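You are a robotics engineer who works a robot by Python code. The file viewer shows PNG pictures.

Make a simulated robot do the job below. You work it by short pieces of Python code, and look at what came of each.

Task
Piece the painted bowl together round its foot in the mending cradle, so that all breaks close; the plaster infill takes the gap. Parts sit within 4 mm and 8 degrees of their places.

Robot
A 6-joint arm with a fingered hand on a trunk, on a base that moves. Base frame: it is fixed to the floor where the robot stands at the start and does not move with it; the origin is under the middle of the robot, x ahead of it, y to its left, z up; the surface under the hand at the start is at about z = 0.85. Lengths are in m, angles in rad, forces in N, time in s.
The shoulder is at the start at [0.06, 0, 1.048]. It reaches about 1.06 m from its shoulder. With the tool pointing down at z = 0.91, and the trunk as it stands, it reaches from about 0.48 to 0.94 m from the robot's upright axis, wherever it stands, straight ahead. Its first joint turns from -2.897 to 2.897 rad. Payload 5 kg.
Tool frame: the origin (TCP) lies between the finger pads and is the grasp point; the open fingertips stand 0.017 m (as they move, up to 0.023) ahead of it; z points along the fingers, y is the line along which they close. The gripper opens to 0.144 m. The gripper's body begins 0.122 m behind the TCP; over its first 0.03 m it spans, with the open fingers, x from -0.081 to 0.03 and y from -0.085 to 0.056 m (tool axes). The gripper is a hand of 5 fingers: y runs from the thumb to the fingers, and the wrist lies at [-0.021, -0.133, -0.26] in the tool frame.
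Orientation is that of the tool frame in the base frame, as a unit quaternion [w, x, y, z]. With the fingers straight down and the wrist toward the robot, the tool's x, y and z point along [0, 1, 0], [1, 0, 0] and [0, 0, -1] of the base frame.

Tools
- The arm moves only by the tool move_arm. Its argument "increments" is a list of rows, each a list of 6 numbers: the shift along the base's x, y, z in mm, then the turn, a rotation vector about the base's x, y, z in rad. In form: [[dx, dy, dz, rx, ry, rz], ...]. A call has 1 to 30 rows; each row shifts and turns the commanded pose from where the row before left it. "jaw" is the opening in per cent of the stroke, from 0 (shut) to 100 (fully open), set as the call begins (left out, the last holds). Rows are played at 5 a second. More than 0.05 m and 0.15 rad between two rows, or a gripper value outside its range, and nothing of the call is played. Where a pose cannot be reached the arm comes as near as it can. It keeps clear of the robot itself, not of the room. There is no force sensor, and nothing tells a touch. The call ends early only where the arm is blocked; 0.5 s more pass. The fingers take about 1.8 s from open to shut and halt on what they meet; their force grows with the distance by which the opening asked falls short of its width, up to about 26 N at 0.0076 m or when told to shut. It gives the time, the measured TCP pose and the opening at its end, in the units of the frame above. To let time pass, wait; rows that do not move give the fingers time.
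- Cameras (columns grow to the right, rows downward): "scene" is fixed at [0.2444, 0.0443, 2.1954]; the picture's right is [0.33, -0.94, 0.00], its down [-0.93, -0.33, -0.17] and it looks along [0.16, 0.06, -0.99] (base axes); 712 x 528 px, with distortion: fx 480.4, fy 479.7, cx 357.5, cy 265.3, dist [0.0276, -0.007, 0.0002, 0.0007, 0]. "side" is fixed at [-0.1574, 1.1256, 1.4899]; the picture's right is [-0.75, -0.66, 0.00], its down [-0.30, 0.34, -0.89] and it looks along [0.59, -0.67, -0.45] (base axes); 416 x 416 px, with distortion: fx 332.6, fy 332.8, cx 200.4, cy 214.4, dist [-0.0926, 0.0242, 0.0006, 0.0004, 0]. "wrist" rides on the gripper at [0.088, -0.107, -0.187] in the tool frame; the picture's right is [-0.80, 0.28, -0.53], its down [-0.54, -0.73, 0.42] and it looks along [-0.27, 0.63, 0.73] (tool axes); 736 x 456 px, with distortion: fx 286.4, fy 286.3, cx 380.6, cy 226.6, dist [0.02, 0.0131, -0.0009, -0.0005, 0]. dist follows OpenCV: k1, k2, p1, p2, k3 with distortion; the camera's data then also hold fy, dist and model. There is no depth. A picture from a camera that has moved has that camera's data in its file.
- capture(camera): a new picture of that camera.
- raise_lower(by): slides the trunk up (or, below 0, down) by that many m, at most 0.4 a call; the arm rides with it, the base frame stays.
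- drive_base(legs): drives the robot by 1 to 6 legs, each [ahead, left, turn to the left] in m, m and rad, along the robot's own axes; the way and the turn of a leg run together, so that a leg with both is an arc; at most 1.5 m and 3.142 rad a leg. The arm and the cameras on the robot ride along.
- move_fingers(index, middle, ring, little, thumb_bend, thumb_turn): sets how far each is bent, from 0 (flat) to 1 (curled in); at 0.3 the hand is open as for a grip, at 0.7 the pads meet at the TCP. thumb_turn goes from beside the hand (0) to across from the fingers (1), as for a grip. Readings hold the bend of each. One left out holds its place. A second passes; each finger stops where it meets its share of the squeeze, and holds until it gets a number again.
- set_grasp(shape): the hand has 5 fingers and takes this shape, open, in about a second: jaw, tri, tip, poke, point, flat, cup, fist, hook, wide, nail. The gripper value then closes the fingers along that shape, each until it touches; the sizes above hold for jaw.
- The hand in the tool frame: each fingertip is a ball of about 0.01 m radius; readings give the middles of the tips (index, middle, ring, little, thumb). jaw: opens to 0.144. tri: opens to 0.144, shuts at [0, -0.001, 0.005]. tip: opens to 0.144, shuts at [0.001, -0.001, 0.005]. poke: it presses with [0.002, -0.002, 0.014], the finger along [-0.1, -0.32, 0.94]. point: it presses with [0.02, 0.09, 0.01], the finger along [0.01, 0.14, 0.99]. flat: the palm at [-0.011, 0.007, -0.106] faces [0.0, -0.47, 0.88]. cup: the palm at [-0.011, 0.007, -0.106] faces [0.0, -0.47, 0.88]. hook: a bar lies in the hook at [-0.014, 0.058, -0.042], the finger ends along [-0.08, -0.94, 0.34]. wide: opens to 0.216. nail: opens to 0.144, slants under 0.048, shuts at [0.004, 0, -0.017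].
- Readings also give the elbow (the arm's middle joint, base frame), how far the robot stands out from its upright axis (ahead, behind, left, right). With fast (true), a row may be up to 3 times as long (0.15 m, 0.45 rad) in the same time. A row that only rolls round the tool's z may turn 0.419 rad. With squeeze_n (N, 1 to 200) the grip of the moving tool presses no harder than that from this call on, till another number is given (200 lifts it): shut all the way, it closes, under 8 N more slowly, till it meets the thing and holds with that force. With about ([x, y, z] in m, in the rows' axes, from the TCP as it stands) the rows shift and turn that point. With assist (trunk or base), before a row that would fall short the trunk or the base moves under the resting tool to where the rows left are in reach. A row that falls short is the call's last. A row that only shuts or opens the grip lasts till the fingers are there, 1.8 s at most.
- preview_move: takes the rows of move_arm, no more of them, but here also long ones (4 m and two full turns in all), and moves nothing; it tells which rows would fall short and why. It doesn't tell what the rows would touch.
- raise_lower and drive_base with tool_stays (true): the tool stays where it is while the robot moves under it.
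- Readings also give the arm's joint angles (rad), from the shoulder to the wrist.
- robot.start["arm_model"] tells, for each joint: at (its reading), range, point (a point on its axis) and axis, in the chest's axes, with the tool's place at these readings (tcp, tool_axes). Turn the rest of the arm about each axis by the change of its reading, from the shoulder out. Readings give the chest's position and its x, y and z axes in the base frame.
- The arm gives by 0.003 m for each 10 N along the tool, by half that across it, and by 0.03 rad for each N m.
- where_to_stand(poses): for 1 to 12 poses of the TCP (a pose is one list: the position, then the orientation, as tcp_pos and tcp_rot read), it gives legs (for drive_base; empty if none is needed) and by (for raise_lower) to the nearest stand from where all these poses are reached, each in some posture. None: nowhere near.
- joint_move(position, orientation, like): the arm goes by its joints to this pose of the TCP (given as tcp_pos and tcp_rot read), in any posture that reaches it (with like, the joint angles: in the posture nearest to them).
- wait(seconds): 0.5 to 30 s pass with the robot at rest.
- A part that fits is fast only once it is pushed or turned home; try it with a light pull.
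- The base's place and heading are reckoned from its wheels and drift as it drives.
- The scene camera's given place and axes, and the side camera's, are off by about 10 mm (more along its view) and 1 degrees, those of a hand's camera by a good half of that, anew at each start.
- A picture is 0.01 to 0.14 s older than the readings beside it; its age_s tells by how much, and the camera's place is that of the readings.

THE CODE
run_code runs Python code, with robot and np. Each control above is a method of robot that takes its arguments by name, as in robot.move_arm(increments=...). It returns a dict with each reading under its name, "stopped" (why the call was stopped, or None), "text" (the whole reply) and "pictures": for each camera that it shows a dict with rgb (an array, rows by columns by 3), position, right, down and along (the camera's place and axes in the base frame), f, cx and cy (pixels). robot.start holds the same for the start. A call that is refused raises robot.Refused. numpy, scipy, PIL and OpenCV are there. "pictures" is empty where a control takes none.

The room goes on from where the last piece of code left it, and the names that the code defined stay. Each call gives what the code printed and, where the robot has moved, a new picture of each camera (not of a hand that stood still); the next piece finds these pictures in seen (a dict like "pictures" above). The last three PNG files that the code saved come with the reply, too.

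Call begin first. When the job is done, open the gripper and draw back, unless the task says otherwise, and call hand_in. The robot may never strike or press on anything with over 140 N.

Request:
begin()

```text
The code runs in /workdir/runs/start0.
time: 0.0
tcp_pos: [0.3871, -0.3316, 1.1339]
tcp_rot: [0.0, 0.706, 0.708, -0.001]
gripper_width: 0.1435
shape: jaw
bend: [0.3, 0.3, 0.3, 0.3, 0.3, 0.97]
fingertips: [[0.009, 0.0815, 0.005], [-0.0163, 0.0823, 0.0061], [-0.0383, 0.0836, -0.0004], [-0.0616, 0.0797, -0.0265], [0.0, -0.0838, 0.0036]]
joint angles: [1.068, -0.138, 0.0, 1.826, 0.211, 1.393, -1.623]
elbow: [0.0528, 0.0083, 1.4044]
trunk travel left (down, up): [-0.457, 0.133]
robot x, y, heading: [-0.0006, -0.0041, 0.004]
stands out: [0.495, 0.319, 0.319, 0.42]
chest position: [0.0013, -0.0013, 1.0473]
chest axes: [[1.0, 0.0, -0.0002], [0.0, 1.0, 0.0004], [0.0002, -0.0004, 1.0]]
at 0 s; pictures: scene, wrist, side
```

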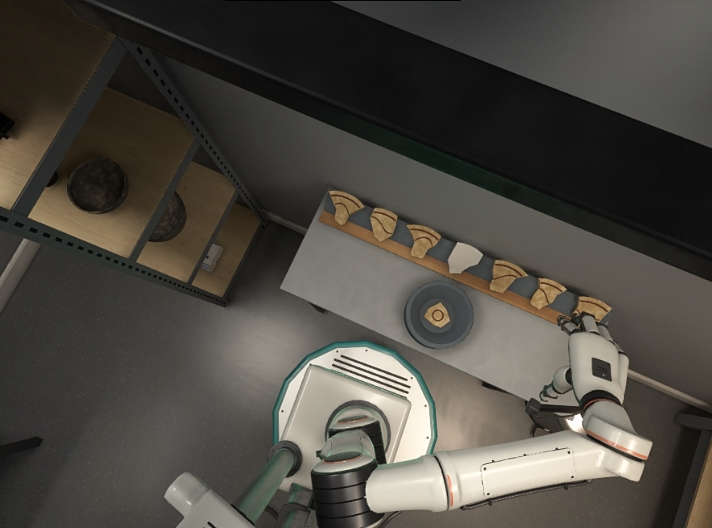

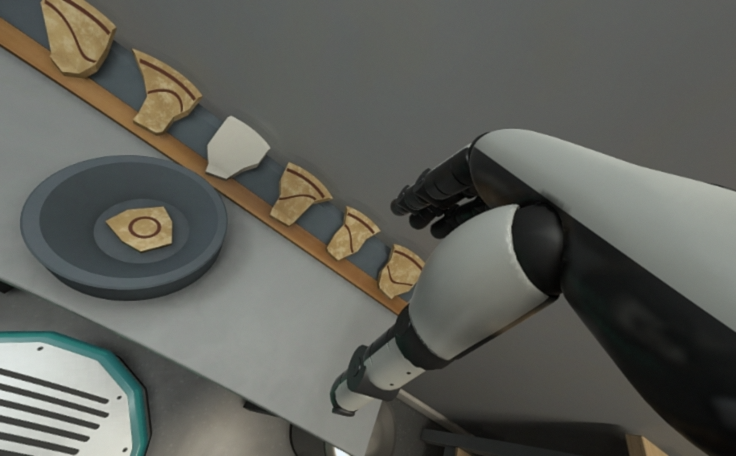

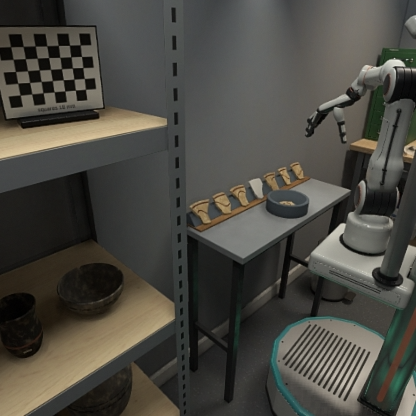

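```python
import numpy as np, cv2, os
from PIL import Image
S=robot.start
print(S.keys())
for k,v in S['pictures'].items():
    print(k,{a:(b if a!='rgb' else b.shape) for a,b in v.items()})
print(S['arm_model'])
print(S['text'])
def save(im,name,box=None,s=3):
    if box: im=im[box[1]:box[3],box[0]:box[2]]
    im=cv2.resize(im,None,fx=s,fy=s,interpolation=cv2.INTER_CUBIC)
    Image.fromarray(im).save(name)
P=S['pictures']
save(P['scene']['rgb'],'a.png',(290,170,640,400),4)
save(P['wrist']['rgb'],'b.png',(0,0,440,320),3)
save(P['side']['rgb'],'c.png',(170,140,360,280),6)
print(os.getcwd(), os.listdir('.'))
```

```text
dict_keys(['stopped', 'text', 'time', 'tcp_pos', 'tcp_rot', 'gripper_width', 'shape', 'bend', 'fingertips', 'joint angles', 'elbow', 'trunk travel left (down, up)', 'robot x, y, heading', 'stands out', 'chest position', 'chest axes', 'pictures', 'arm_model'])
scene {'position': array([0.2444, 0.0443, 2.1954]), 'right': array([ 0.3333, -0.9428,  0.    ]), 'down': array([-0.9294, -0.3285, -0.1682]), 'along': array([ 0.1586,  0.0561, -0.9857]), 'f': 480.4, 'cx': 357.5, 'cy': 265.3, 'fy': 479.7, 'dist': array([ 0.0276, -0.007 ,  0.0002,  0.0007,  0.    ]), 'model': 'radial', 'age_s': 0.034, 'rgb': (528, 712, 3)}
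wrist {'position': array([ 0.2816, -0.2445,  1.3226]), 'right': array([ 0.2846, -0.7952,  0.5356]), 'down': array([-0.7254, -0.5438, -0.422 ]), 'along': array([ 0.6268, -0.2684, -0.7315]), 'f': 286.4, 'cx': 380.6, 'cy': 226.6, 'fy': 286.3, 'dist': array([ 0.02  ,  0.0131, -0.0009, -0.0005,  0.    ]), 'model': 'radial', 'age_s': 0.037, 'rgb': (456, 736, 3)}
side {'position': array([-0.1574,  1.1256,  1.4899]), 'right': array([-0.7502, -0.6612,  0.    ]), 'down': array([-0.2994,  0.3397, -0.8916]), 'along': array([ 0.5895, -0.6689, -0.4528]), 'f': 332.6, 'cx': 200.4, 'cy': 214.4, 'fy': 332.8, 'dist': array([-0.0926,  0.0242,  0.0006,  0.0004,  0.    ]), 'model': 'radial', 'age_s': 0.093, 'rgb': (416, 416, 3)}
{'at': [1.06762, -0.13753, 0.0, 1.82649, 0.21049, 1.39277, -1.62263], 'range': [[-2.86234, 2.86234], [-1.46608, 2.05949], [0.0, 0.0], [0.03491, 2.56563], [-2.86234, 2.86234], [-2.86234, 2.86234], [-3.00197, 3.00197]], 'point': [[0.0598, 0.0003, -0.1714], [0.0598, 0.0004, 0.0003], [0.0528, 0.0132, 0.1054], [0.0551, 0.009, 0.356], [0.1201, -0.1092, 0.3795], [0.2538, -0.3519, 0.3467], [0.2959, -0.352, 0.2908]], 'axis': [[0.0002, -0.0004, -1.0], [0.876, 0.4822, 0.0], [0.0, 0.0, 0.0], [0.876, 0.4822, 0.0], [0.4789, -0.87, -0.1173], [0.9916, -0.0454, 0.121], [0.6018, -0.0011, -0.7987]], 'slides': [False, False, False, False, False, False, False], 'tcp': [0.3871, -0.3309, 0.0865], 'tool_axes': [[0.0006, 1.0, -0.0009], [1.0, -0.0006, 0.0], [0.0, -0.0009, -1.0]]}
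time: 0.0
tcp_pos: [0.3871, -0.3316, 1.1339]
tcp_rot: [0.0, 0.706, 0.708, -0.001]
gripper_width: 0.1435
shape: jaw
bend: [0.3, 0.3, 0.3, 0.3, 0.3, 0.97]
fingertips: [[0.009, 0.0815, 0.005], [-0.0163, 0.0823, 0.0061], [-0.0383, 0.0836, -0.0004], [-0.0616, 0.0797, -0.0265], [0.0, -0.0838, 0.0036]]
joint angles: [1.068, -0.138, 0.0, 1.826, 0.211, 1.393, -1.623]
elbow: [0.0528, 0.0083, 1.4044]
trunk travel left (down, up): [-0.457, 0.133]
robot x, y, heading: [-0.0006, -0.0041, 0.004]
stands out: [0.495, 0.319, 0.319, 0.42]
chest position: [0.0013, -0.0013, 1.0473]
chest axes: [[1.0, 0.0, -0.0002], [0.0, 1.0, 0.0004], [0.0002, -0.0004, 1.0]]
/workdir/runs/start0 ['now.json', '.link', '.new', 'a.png', '.mark', 'c.png', '.shown', 'printed.txt', 'pics', 'b.png']
at 0 s; pictures: a.png, b.png, c.png
```

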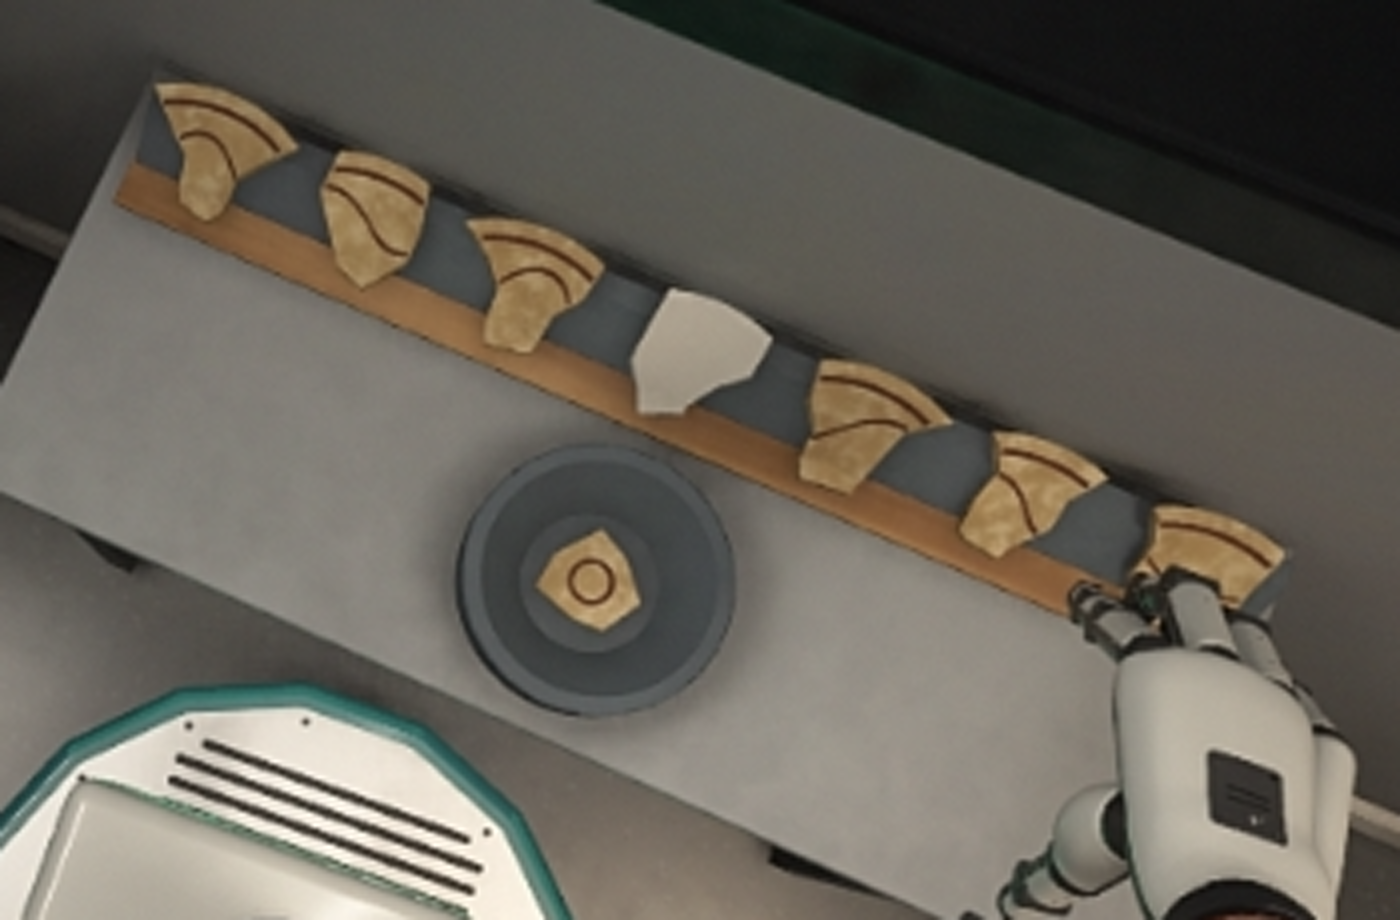

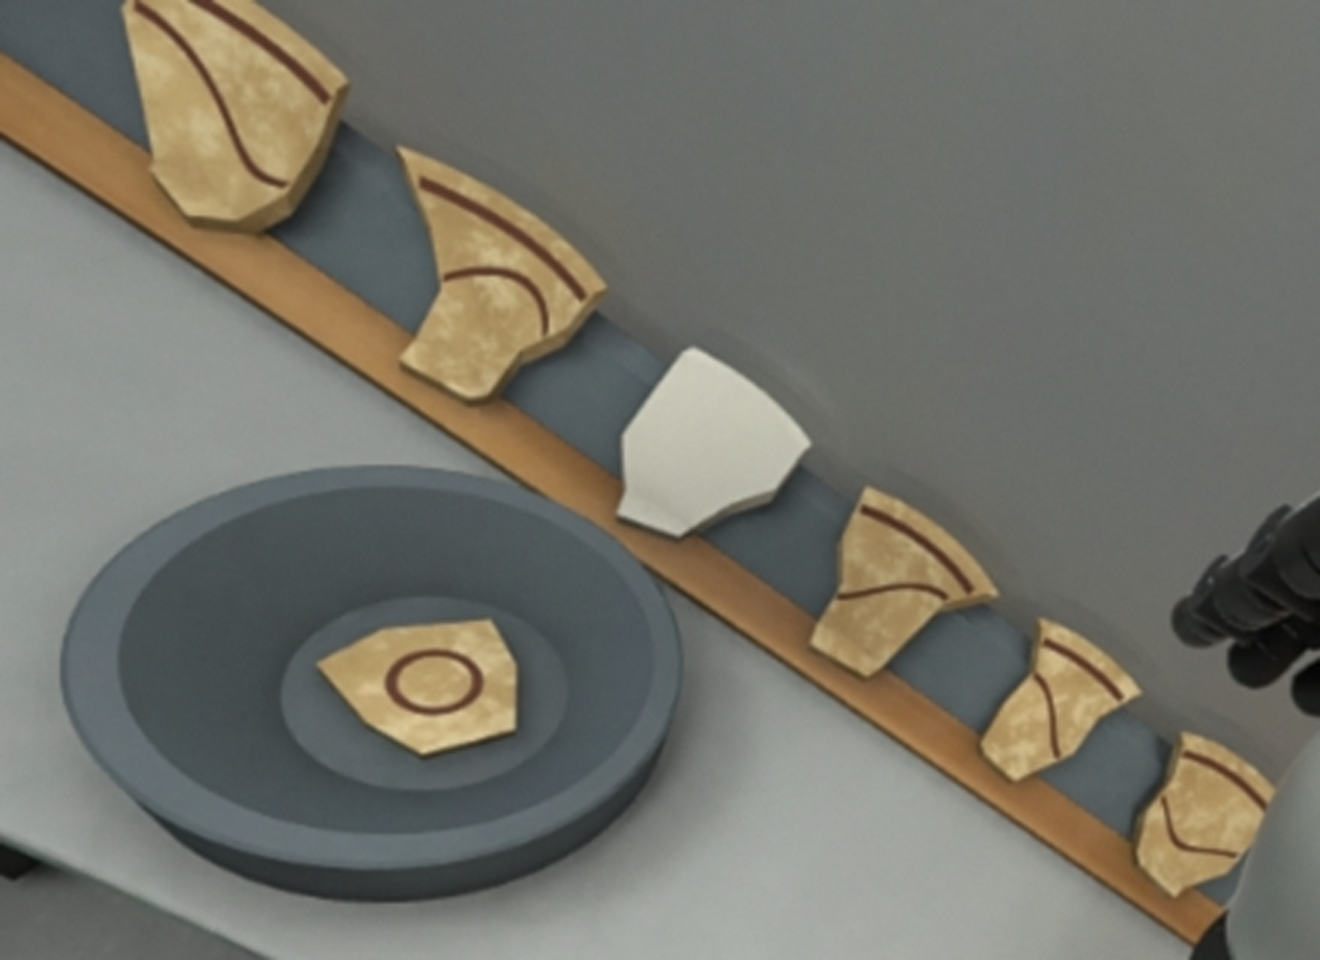

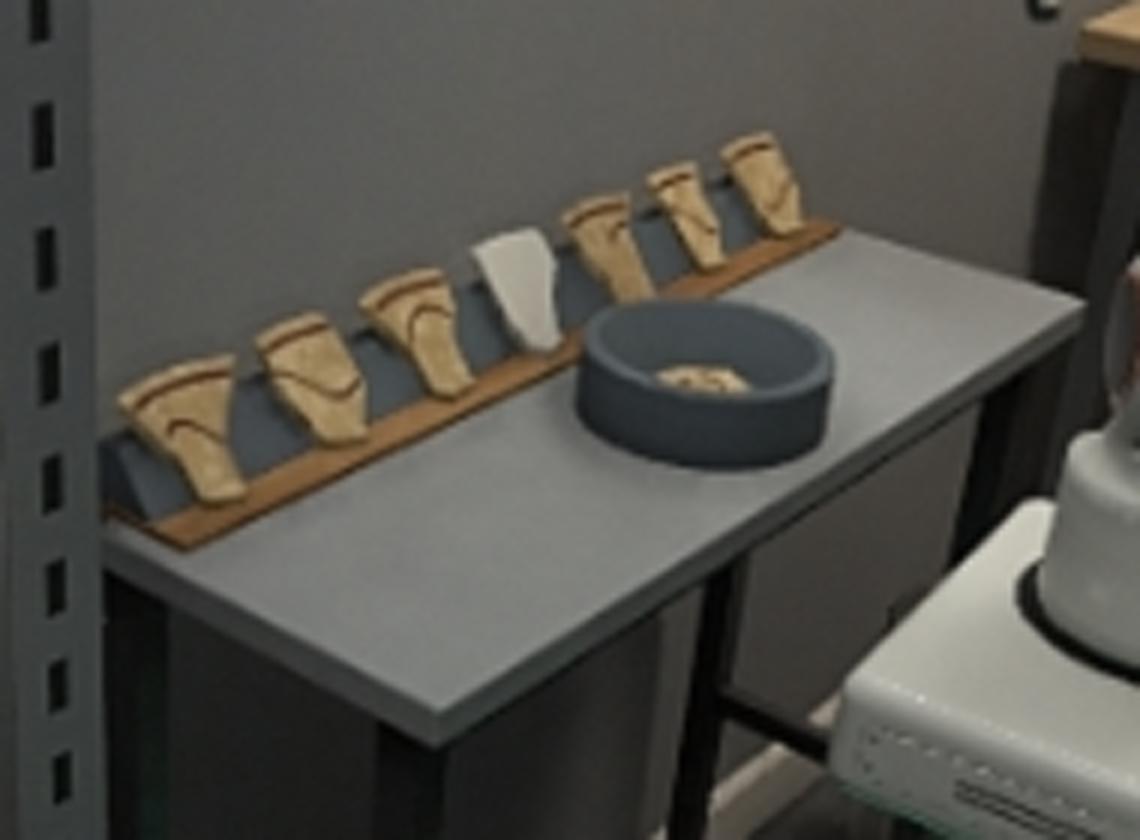

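```python
from scipy.spatial.transform import Rotation as Rot
from scipy.optimize import least_squares
np.set_printoptions(precision=4,suppress=True,linewidth=160)
def Kof(c): return np.array([[c['f'],0,c['cx']],[0,c['fy'],c['cy']],[0,0,1.]])
def Rof(c): return np.array([c['right'],c['down'],c['along']]).T
def ray(c,uv):
    p=cv2.undistortPoints(np.array(uv,float).reshape(-1,1,2),Kof(c),np.array(c['dist'])).reshape(-1,2)
    d=np.c_[p,np.ones(len(p))]@Rof(c).T
    d/=np.linalg.norm(d,axis=1,keepdims=True)
    return d[0] if np.ndim(uv)==1 else d
def proj(c,X):
    X=np.atleast_2d(X); q=(X-c['position'])@Rof(c)
    x=q[:,0]/q[:,2]; y=q[:,1]/q[:,2]; k1,k2,p1,p2,k3=c['dist']; r2=x*x+y*y
    f=1+k1*r2+k2*r2*r2+k3*r2**3
    xd=x*f+2*p1*x*y+p2*(r2+2*x*x); yd=y*f+p1*(r2+2*y*y)+2*p2*x*y
    return np.c_[c['f']*xd+c['cx'],c['fy']*yd+c['cy']]
def onz(c,uv,z):
    d=ray(c,uv); t=(z-c['position'][2])/d[...,2]
    return c['position']+d*np.asarray(t)[...,None]
def tri(obs):
    A=np.zeros((3,3));b=np.zeros(3)
    for c,uv in obs:
        d=ray(c,uv);M=np.eye(3)-np.outer(d,d);A+=M;b+=M@c['position']
    X=np.linalg.solve(A,b)
    return X,[np.linalg.norm(proj(c,X)[0]-uv).round(1) for c,uv in obs]
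sc,wr,sd=P['scene'],P['wrist'],P['side']
a=lambda u,v:(290+u/4,170+v/4); b=lambda u,v:(u/3,v/3); c_=lambda u,v:(170+u/6,140+v/6)
print('foot',tri([(sc,a(591,581)),(wr,b(434,682))]))
print('plaster tl',tri([(sc,a(673,290)),(wr,b(692,348)),(sd,c_(473,247))]))
print('plaster tr',tri([(sc,a(773,338)),(wr,b(810,443)),(sd,c_(540,228))]))
print('plaster bl',tri([(sc,a(638,412)),(wr,b(618,515))]))
print('table corner',tri([(sc,(280,288)),(sd,c_(437,712))]))
print('s1 tl',tri([(sc,a(155,85)),(sd,c_(120,400))]))
print('s7 tr',tri([(sc,a(1285,550)),(sd,c_(768,133))]))
for p in [(280,288),(329,186),(612,310),(560,410)]: print(onz(sc,p,0.85),onz(sc,p,0.75))
```

```text
foot (array([ 0.3964, -0.1259,  0.961 ]), [np.float64(3.2), np.float64(10.0)])
plaster tl (array([ 0.6085, -0.0994,  0.943 ]), [np.float64(8.6), np.float64(9.2), np.float64(3.2)])
plaster tr (array([ 0.5978, -0.1711,  0.9435]), [np.float64(8.5), np.float64(10.1), np.float64(2.7)])
plaster bl (array([ 0.5089, -0.1213,  0.9449]), [np.float64(1.0), np.float64(2.4)])
table corner (array([0.3423, 0.3151, 0.8393]), [np.float64(5.8), np.float64(4.9)])
s1 tl (array([0.6312, 0.2693, 0.9265]), [np.float64(5.9), np.float64(4.1)])
s7 tr (array([ 0.5784, -0.5417,  0.9262]), [np.float64(5.9), np.float64(2.8)])
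[0.3269 0.3051 0.85  ] [0.333  0.3245 0.75  ]
[0.655  0.2778 0.85  ] [0.6856 0.2952 0.75  ]
[ 0.5774 -0.5866  0.85  ] [ 0.6022 -0.6335  0.75  ]
[ 0.2701 -0.5225  0.85  ] [ 0.272  -0.5647  0.75  ]
at 0 s; pictures: none, as the robot has not moved
```

```python
import pickle, time
def q2R(q): return Rot.from_quat([q[1],q[2],q[3],q[0]]).as_matrix()
def R2q(R):
    q=Rot.from_matrix(R).as_quat(); return [float(q[3]),float(q[0]),float(q[1]),float(q[2])]
def rv(v): return Rot.from_rotvec(v).as_matrix()
def Rz(d): return rv([0,0,np.radians(d)])
def Ry(d): return rv([0,np.radians(d),0])
def Rx(d): return rv([np.radians(d),0,0])
R0=np.array([[0,1,0],[1,0,0],[0,0,-1.]]).T
cur=S
def pose(r=None):
    r=r or cur
    return np.array(r['tcp_pos'],float),q2R(r['tcp_rot'])
def rows_to(p0,Ra,p1,Rb,step=0.035,astep=0.11):
    d=np.array(p1)-p0; w=Rot.from_matrix(Rb@Ra.T).as_rotvec()
    n=max(1,int(np.ceil(max(np.linalg.norm(d)/step,np.linalg.norm(w)/astep))))
    return [list(map(float,np.r_[d/n*1000,w/n]))]*n
def go(p,R=None,step=0.035,astep=0.11,verbose=True,**kw):
    global cur
    p0,Ra=pose()
    if R is None: R=Ra
    rows=rows_to(p0,Ra,p,R,step,astep)
    for i in range(0,len(rows),30):
        cur=robot.move_arm(increments=rows[i:i+30],**kw)
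        if cur['stopped']: print('STOPPED',cur['stopped']); break
    p1,R1=pose()
    if verbose: print('at',p1,'err mm',((p1-p)*1000).round(1),'deg',np.degrees(Rot.from_matrix(R1@R.T).as_rotvec()).round(1),'q',cur['joint angles'],'t',cur['time'])
    return cur
def prev(p,R):
    p0,Ra=pose()
    return robot.preview_move(increments=rows_to(p0,Ra,p,R,0.1,0.3))['text']
VIEWS=[]
def snap(tag=''):
    r=robot.capture(camera='wrist')
    c=dict(r['pictures']['wrist']); 
    rr=r if 'tcp_pos' in r else cur
    c['tp'],c['tR']=pose(rr); c['tag']=tag; c['q']=rr.get('joint angles'); c['tips']=rr.get('fingertips')
    VIEWS.append(c); return c
c=snap('start')
print({k:v for k,v in c.items() if k!='rgb'})
print(prev([0.40,-0.15,1.08],R0))
print(prev([0.42,0.15,1.08],R0))
```

```text
{'position': array([ 0.2816, -0.2445,  1.3226]), 'right': array([ 0.2846, -0.7952,  0.5356]), 'down': array([-0.7254, -0.5438, -0.422 ]), 'along': array([ 0.6268, -0.2684, -0.7315]), 'f': 286.4, 'cx': 380.6, 'cy': 226.6, 'fy': 286.3, 'dist': array([ 0.02  ,  0.0131, -0.0009, -0.0005,  0.    ]), 'model': 'radial', 'age_s': 0.037, 'tp': array([ 0.3871, -0.3316,  1.1339]), 'tR': array([[-0.0028,  1.    , -0.0014],
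       [ 1.    ,  0.0028, -0.0014],
       [-0.0014, -0.0014, -1.    ]]), 'tag': 'start', 'q': [1.068, -0.138, 0.0, 1.826, 0.211, 1.393, -1.623], 'tips': [[0.009, 0.0815, 0.005], [-0.0163, 0.0823, 0.0061], [-0.0383, 0.0836, -0.0004], [-0.0616, 0.0797, -0.0265], [0.0, -0.0838, 0.0036]]}
would fall short: row 2 (row 2: the arm would meet the robot's body; short by 0.05 m and 0.0 rad; the last pose is in reach with the trunk moved by -0.25 m; with assist the robot looks for a place from which the rows are in reach)
fingertips at the last pose, as now bent (base frame): [[0.481, -0.141, 1.075], [0.482, -0.166, 1.074], [0.483, -0.189, 1.08], [0.48, -0.211, 1.106], [0.317, -0.149, 1.077]]
would fall short: row 2, 3, 4, 5 (row 2: the arm would meet the robot's body; short by 0.061 m and 0.0 rad; another posture of the arm reaches the last pose; with assist the robot looks for a place from which the rows are in reach)
fingertips at the last pose, as now bent (base frame): [[0.501, 0.159, 1.075], [0.502, 0.134, 1.074], [0.503, 0.111, 1.08], [0.5, 0.089, 1.106], [0.337, 0.15, 1.076]]
at 0 s; pictures: scene, wrist, side
```

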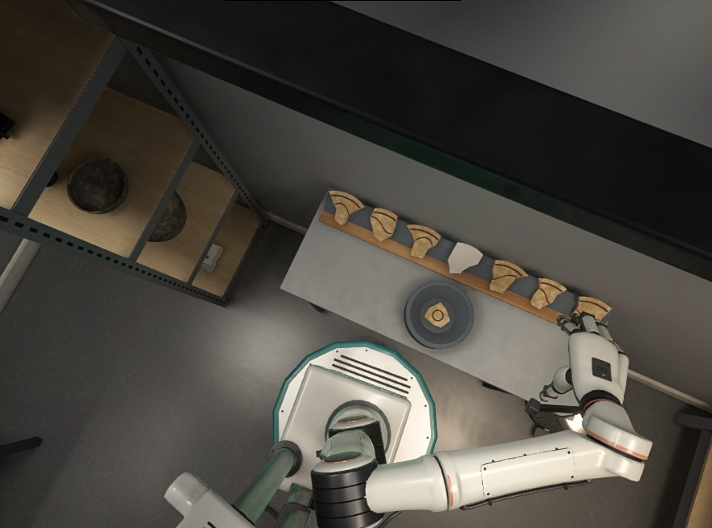

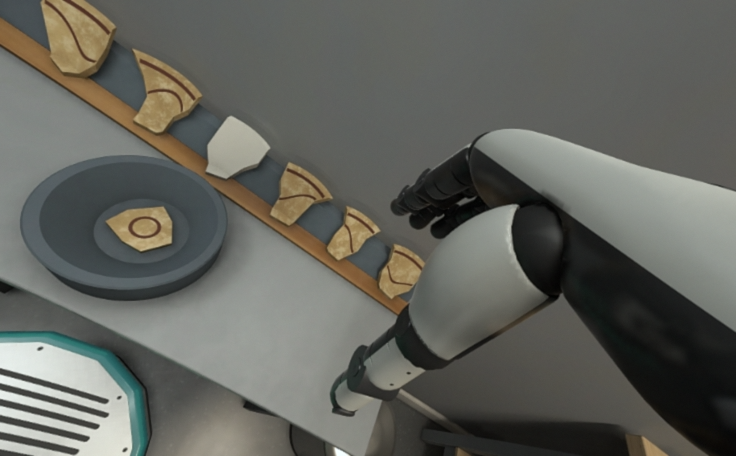

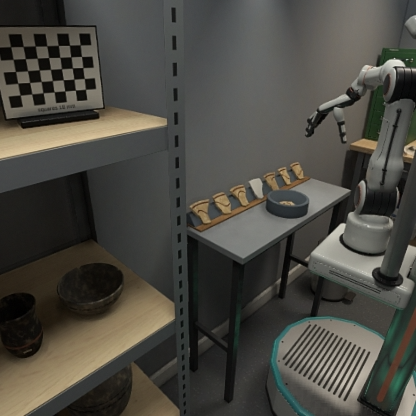

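```python
AM=S['arm_model']
q0=np.array(AM['at']); AX=np.array(AM['axis']); PT=np.array(AM['point']); RG=np.array(AM['range'])
T0p=np.array(AM['tcp']); T0R=np.array(AM['tool_axes']).T
ACT=[0,1,3,4,5,6]
def fk(q,pts=False):
    R=np.eye(3); t=np.zeros(3); L=[]
    for i in ACT:
        L.append(R@PT[i]+t)
        Ri=rv(AX[i]/np.linalg.norm(AX[i])*(q[i]-q0[i])); ti=PT[i]-Ri@PT[i]
        t=R@ti+t; R=R@Ri
    if pts: return R@T0p+t,R@T0R,np.array(L)
    return R@T0p+t,R@T0R
def ik(p,R,seed,chest):
    def f(x):
        q=np.zeros(7); q[ACT]=x; a,b=fk(q)
        return np.r_[a+chest-p,0.3*Rot.from_matrix(b@R.T).as_rotvec()]
    s=least_squares(f,np.clip(np.array(seed)[ACT],RG[ACT,0]+1e-3,RG[ACT,1]-1e-3),bounds=(RG[ACT,0],RG[ACT,1]),max_nfev=60)
    q=np.zeros(7); q[ACT]=s.x
    return q,np.linalg.norm(s.fun)
print(fk(np.zeros(7),True))
print('last axis in tool',T0R.T@AX[6], 'pt',T0R.T@(PT[6]-T0p), T0R.T@(PT[5]-T0p))
for i in ACT: print(i,PT[i],AX[i])
import inspect
print([m for m in dir(robot) if not m.startswith('_')])
for uv in [(0,528),(180,528),(356,528),(530,528),(711,528),(0,440),(40,440),(228,305),(711,420)]: print(uv,onz(sc,uv,0))
save(sc['rgb'],'a.png',(100,300,712,528),2)
```

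```text
(array([0.1097, 0.0222, 1.0522]), array([[-0.0001, -0.7988,  0.6016],
       [ 1.    ,  0.0002,  0.0003],
       [-0.0003,  0.6016,  0.7988]]), array([[ 0.0598,  0.0003, -0.1714],
       [ 0.0598,  0.0004,  0.0003],
       [ 0.0989,  0.0006,  0.354 ],
       [ 0.0597,  0.0006,  0.4852],
       [ 0.0597,  0.0008,  0.7642],
       [ 0.0596,  0.0008,  0.8342]]))
last axis in tool [-0.      0.6018  0.7987] pt [-0.0213 -0.0912 -0.2043] [-0.0213 -0.1333 -0.2602]
0 [ 0.0598  0.0003 -0.1714] [ 0.0002 -0.0004 -1.    ]
1 [0.0598 0.0004 0.0003] [0.876  0.4822 0.    ]
3 [0.0551 0.009  0.356 ] [0.876  0.4822 0.    ]
4 [ 0.1201 -0.1092  0.3795] [ 0.4789 -0.87   -0.1173]
5 [ 0.2538 -0.3519  0.3467] [ 0.9916 -0.0454  0.121 ]
6 [ 0.2959 -0.352   0.2908] [ 0.6018 -0.0011 -0.7987]
['Refused', 'start']
(0, 528) [-0.9502  1.2062  0.    ]
(180, 528) [-0.708   0.4992  0.    ]
(356, 528) [-0.4639 -0.1988  0.    ]
(530, 528) [-0.2173 -0.8862  0.    ]
(711, 528) [ 0.0399 -1.5893  0.    ]
(0, 440) [-0.6362  1.3671  0.    ]
(40, 440) [-0.581   1.2064  0.    ]
(228, 305) [0.2271 0.6652 0.    ]
(711, 420) [ 0.4661 -1.4998  0.    ]
at 0 s; pictures: a.png
```

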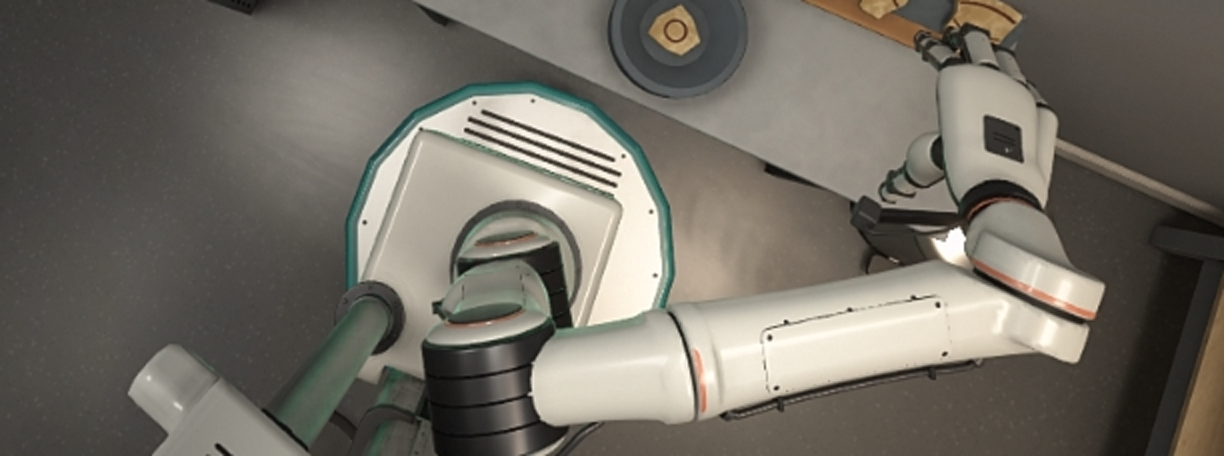

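```python
for uv in [(270,219),(300,231),(640,379),(700,405)]: print(uv,onz(sc,uv,0))
for uv in [(180,62),(350,130),(520,198),(700,270)]: print(uv,[onz(sc,uv,z) for z in (1.5,1.8,2.0)])
RN=Ry(37)@R0
print(RN)
print(prev([0.42,-0.33,1.10],RN))
print(prev([0.42,-0.15,1.10],RN))
print(prev([0.45,0.15,1.10],RN))
save(sd['rgb'],'a.png',None,3)
```

```text
(270, 219) [0.6692 0.6317 0.    ]
(300, 231) [0.6619 0.4781 0.    ]
(640, 379) [ 0.5325 -1.1747  0.    ]
(700, 405) [ 0.512  -1.4425  0.    ]
(180, 62) [array([0.5692, 0.455 , 1.5   ]), array([0.4291, 0.2778, 1.8   ]), array([0.3357, 0.1597, 2.    ])]
(350, 130) [array([0.552 , 0.1653, 1.5   ]), array([0.4193, 0.1131, 1.8   ]), array([0.3308, 0.0783, 2.    ])]
(520, 198) [array([ 0.534 , -0.1115,  1.5   ]), array([ 0.4091, -0.0443,  1.8   ]), array([0.3258, 0.0005, 2.    ])]
(700, 270) [array([ 0.515 , -0.3856,  1.5   ]), array([ 0.3983, -0.2001,  1.8   ]), array([ 0.3204, -0.0765,  2.    ])]
[[ 0.      0.7986 -0.6018]
 [ 1.      0.      0.    ]
 [ 0.     -0.6018 -0.7986]]
every row is in reach
fingertips at the last pose, as now bent (base frame): [[0.482, -0.321, 1.047], [0.482, -0.346, 1.046], [0.486, -0.369, 1.05], [0.5, -0.391, 1.072], [0.352, -0.33, 1.147]]
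every row is in reach
fingertips at the last pose, as now bent (base frame): [[0.482, -0.141, 1.047], [0.482, -0.166, 1.046], [0.486, -0.189, 1.05], [0.5, -0.211, 1.072], [0.352, -0.15, 1.147]]
every row is in reach
fingertips at the last pose, as now bent (base frame): [[0.512, 0.159, 1.047], [0.512, 0.134, 1.046], [0.517, 0.111, 1.05], [0.53, 0.089, 1.072], [0.382, 0.15, 1.147]]
at 0 s; pictures: scene, wrist, side, a.png
```

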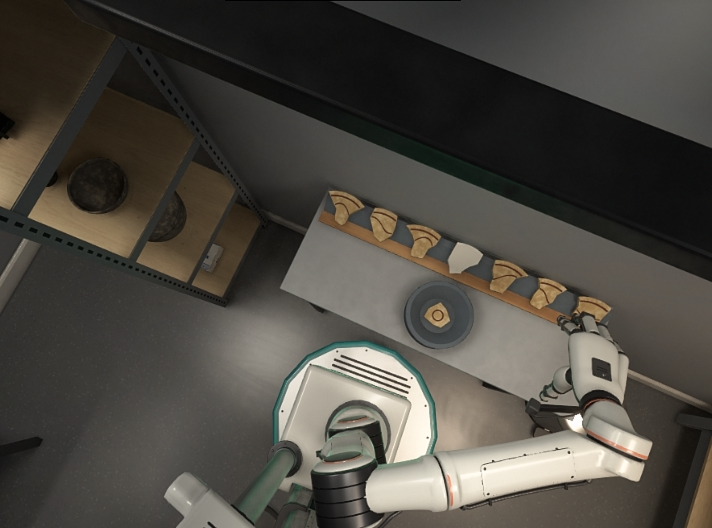

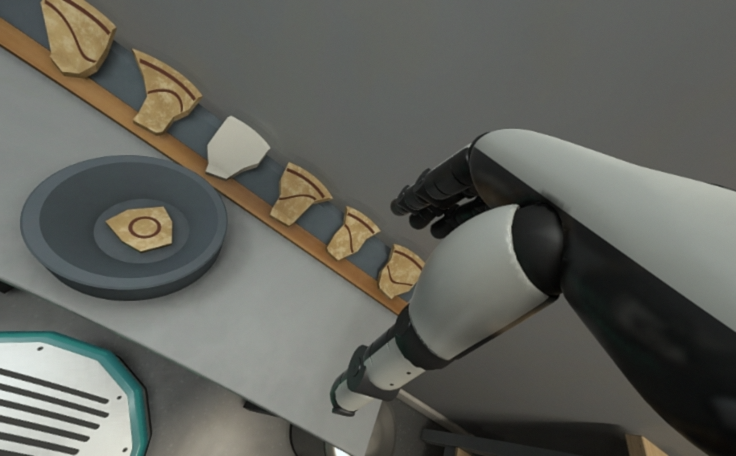

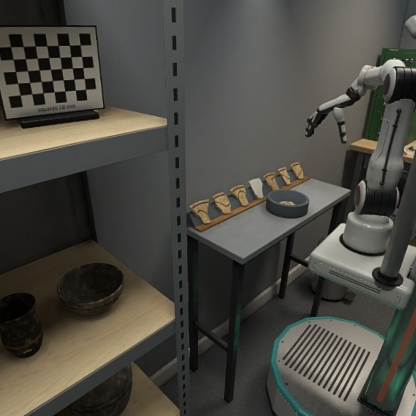

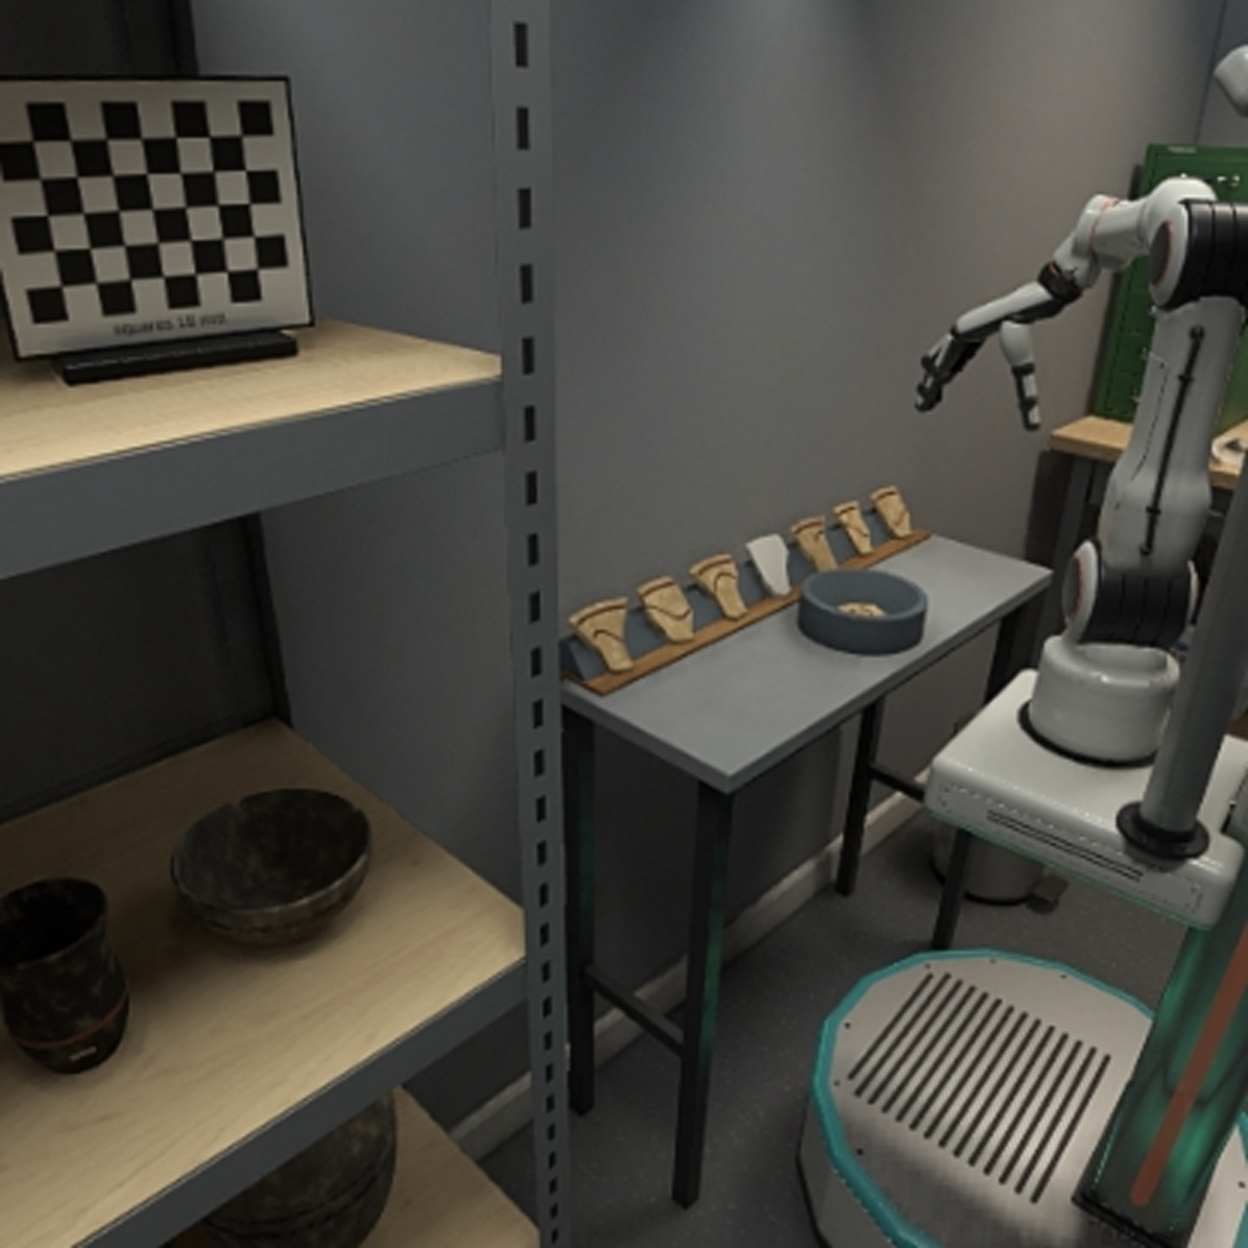

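```python
go([0.39,-0.33,1.10],RN); c=snap('v1')
go([0.39,-0.15,1.06],RN); c=snap('v2')
save(VIEWS[-2]['rgb'],'a.png',None,2); save(VIEWS[-1]['rgb'],'b.png',None,2)
```

```text
at [ 0.3887 -0.33    1.1005] err mm [-1.3  0.   0.5] deg [-0.2 -0.2 -0.3] q [0.745, 0.183, 0.0, 1.48, -0.553, 1.775, -1.293] t 2.3
at [ 0.3931 -0.1529  1.0597] err mm [ 3.1 -2.9 -0.3] deg [0.1 0.2 0.1] q [0.426, -0.077, 0.0, 1.874, -0.475, 1.606, -0.904] t 4.6
at 5 s; pictures: scene, wrist, side, a.png, b.png
```

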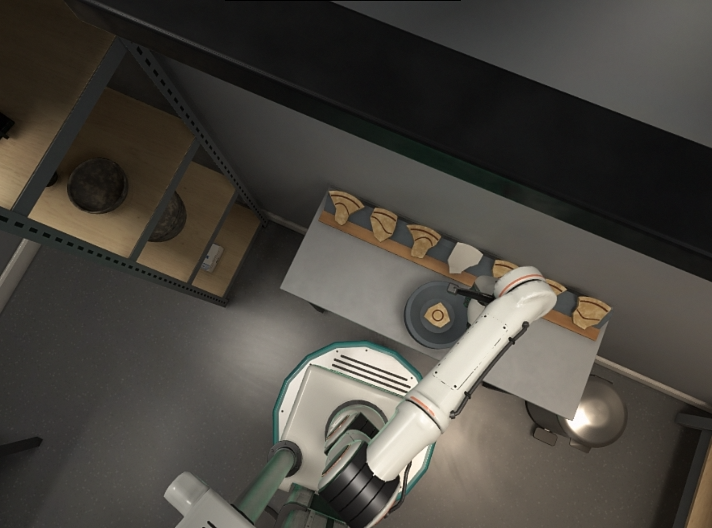

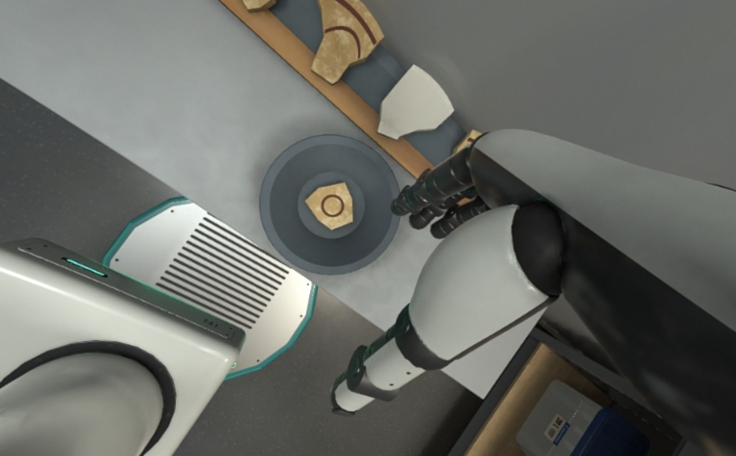

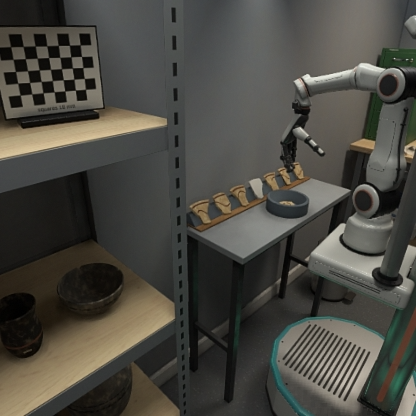

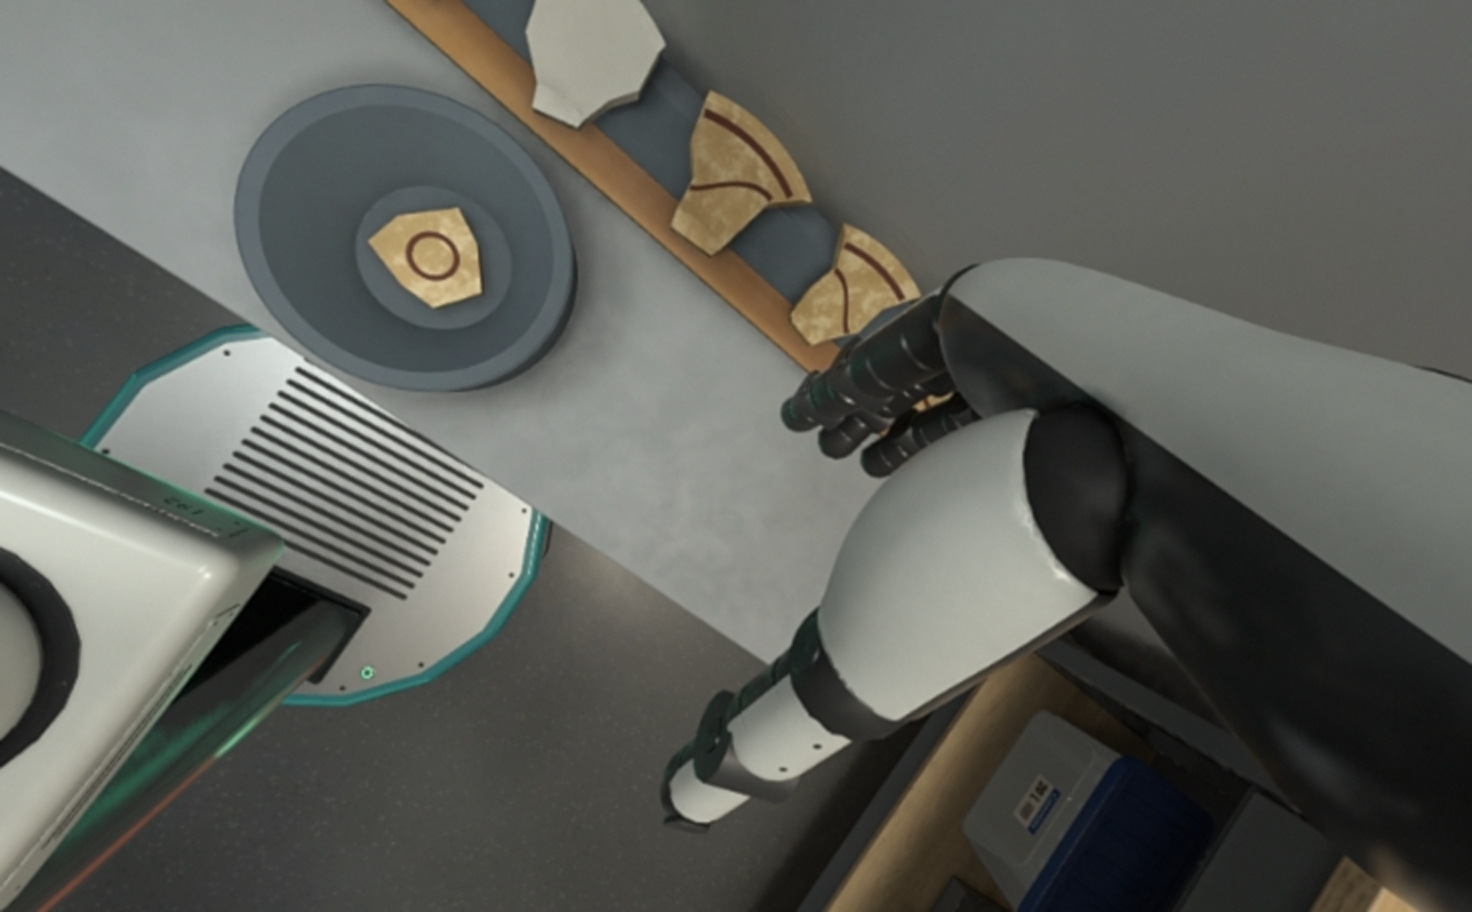

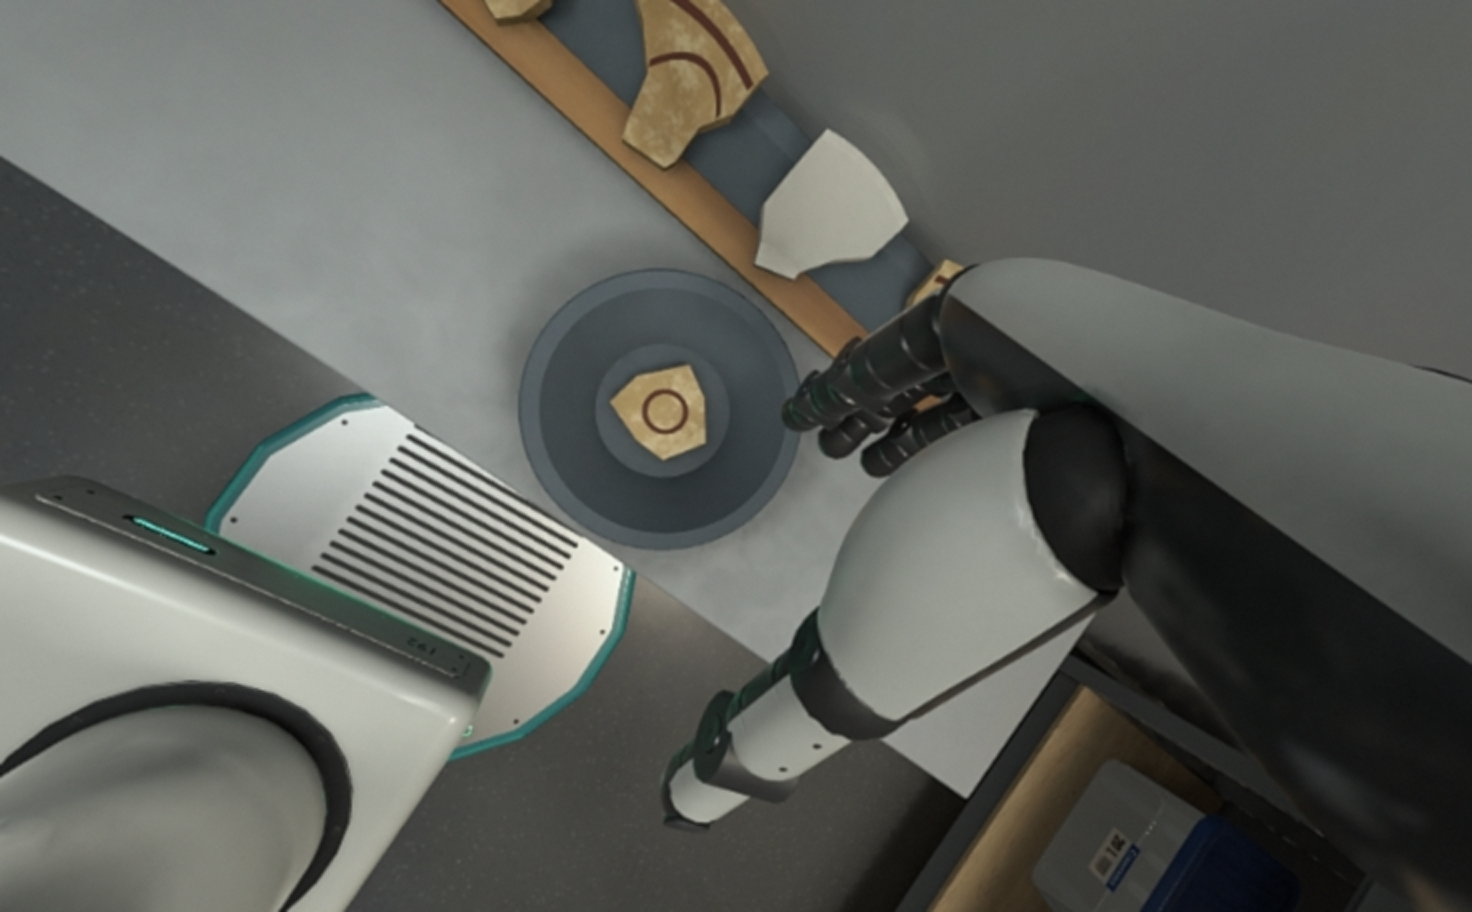

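```python
cur=robot.drive_base(legs=[[-0.10,-0.11,0.0]])
print(cur['text'])
VIEWS_old=VIEWS; VIEWS=[]
for y in (-0.55,-0.3,-0.15,0.0,0.15):
    print(y,prev([0.44,y,1.03],Ry(10)@R0)[:200])
```

```text
time: 6.1
tcp_pos: [0.2942, -0.2615, 1.0607]
tcp_rot: [-0.225, 0.669, 0.672, -0.224]
gripper_width: 0.144
shape: jaw
bend: [0.3, 0.3, 0.3, 0.3, 0.3, 0.97]
fingertips: [[0.009, 0.0815, 0.005], [-0.0163, 0.0823, 0.0061], [-0.0383, 0.0836, -0.0004], [-0.0611, 0.0808, -0.0274], [0.0, -0.0838, 0.0036]]
joint angles: [0.426, -0.077, 0.0, 1.874, -0.475, 1.606, -0.904]
elbow: [-0.0279, -0.1174, 1.4]
trunk travel left (down, up): [-0.457, 0.133]
robot x, y, heading: [-0.1017, -0.1141, 0.005]
stands out: [0.516, 0.319, 0.319, 0.319]
chest position: [-0.0988, -0.1117, 1.0479]
chest axes: [[1.0, 0.0033, -0.0008], [-0.0033, 1.0, -0.0003], [0.0008, 0.0003, 1.0]]
-0.55 every row is in reach
fingertips at the last pose, as now bent (base frame): [[0.519, -0.541, 1.011], [0.519, -0.566, 1.009], [0.521, -0.589, 1.015], [0.523, -0.611, 1.042], [0.357, -0.55, 1.041]]
-0.3 every row is in reach
fingertips at the last pose, as now bent (base frame): [[0.519, -0.291, 1.011], [0.52, -0.316, 1.01], [0.522, -0.339, 1.015], [0.523, -0.361, 1.042], [0.358, -0.3, 1.041]]
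-0.15 every row is in reach
fingertips at the last pose, as now bent (base frame): [[0.519, -0.141, 1.011], [0.52, -0.166, 1.01], [0.522, -0.189, 1.015], [0.523, -0.211, 1.042], [0.358, -0.15, 1.041]]
0.0 every row is in reach
fingertips at the last pose, as now bent (base frame): [[0.519, 0.009, 1.011], [0.519, -0.016, 1.009], [0.521, -0.039, 1.015], [0.523, -0.061, 1.042], [0.357, 0.0, 1.041]]
0.15 every row is in reach
fingertips at the last pose, as now bent (base frame): [[0.519, 0.159, 1.011], [0.52, 0.134, 1.01], [0.522, 0.111, 1.015], [0.523, 0.089, 1.042], [0.358, 0.15, 1.041]]
at 6 s; pictures: scene, wrist, side
```

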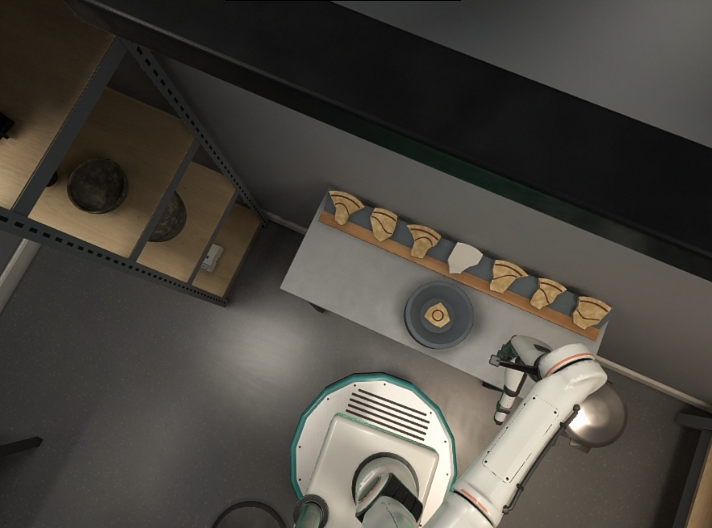

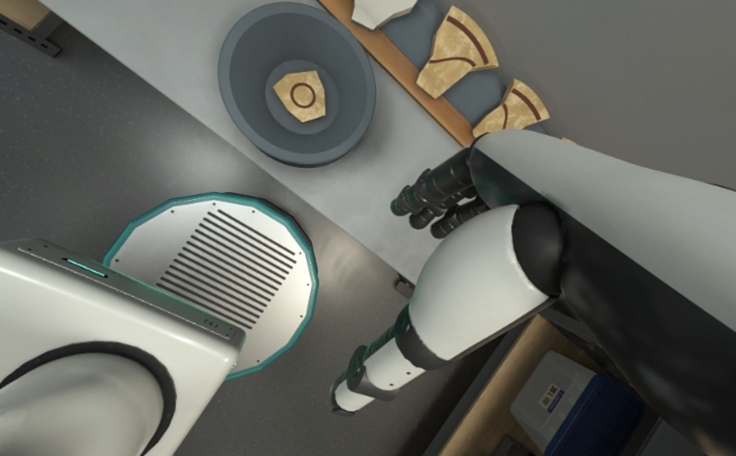

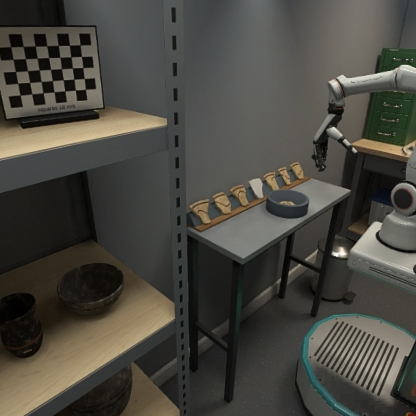

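```python
Rv=Ry(10)@R0
for y in (-0.62,-0.50,-0.38,-0.26,-0.14,-0.02,0.10):
    go([0.42+0.06*(y+0.2),y,1.02],Rv); snap('A%.2f'%y)
save(VIEWS[0]['rgb'],'a.png',None,2); save(VIEWS[3]['rgb'],'b.png',None,2); save(VIEWS[6]['rgb'],'c.png',None,2)
```

```text
at [ 0.3951 -0.6207  1.0201] err mm [ 0.3 -0.7  0.1] deg [ 0.1 -0.  -0.1] q [0.995, 0.564, 0.0, 1.162, 0.028, 1.393, -1.504] t 9.3
at [ 0.4006 -0.4993  1.0189] err mm [-1.4  0.7 -1.1] deg [-0.2  0.2 -0.1] q [0.859, 0.278, 0.0, 1.576, 0.093, 1.178, -1.354] t 10.6
at [ 0.4087 -0.3792  1.0224] err mm [-0.5  0.8  2.4] deg [-0.   0.1 -0.1] q [0.675, 0.065, 0.0, 1.836, 0.089, 1.047, -1.136] t 11.9
at [ 0.4167 -0.2595  1.0176] err mm [ 0.3  0.5 -2.4] deg [ 0.  -0.3  0.1] q [0.435, -0.091, 0.0, 2.018, 0.03, 0.927, -0.829] t 13.8
at [ 0.4237 -0.1406  1.0221] err mm [ 0.1 -0.6  2.1] deg [ 0.2 -0.1 -0.1] q [0.14, -0.168, 0.0, 2.08, -0.14, 0.885, -0.419] t 15.8
at [ 0.4325 -0.0194  1.0184] err mm [ 1.7  0.6 -1.6] deg [-0.2 -0.   0.4] q [-0.178, -0.133, 0.0, 2.054, -0.354, 0.885, 0.01] t 17.1
at [0.437  0.1003 1.0198] err mm [-1.   0.3 -0.2] deg [ 0.1  0.1 -0.2] q [-0.445, -0.017, 0.0, 1.93, -0.522, 0.953, 0.346] t 19.0
at 19 s; pictures: scene, wrist, side, a.png, b.png, c.png
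```

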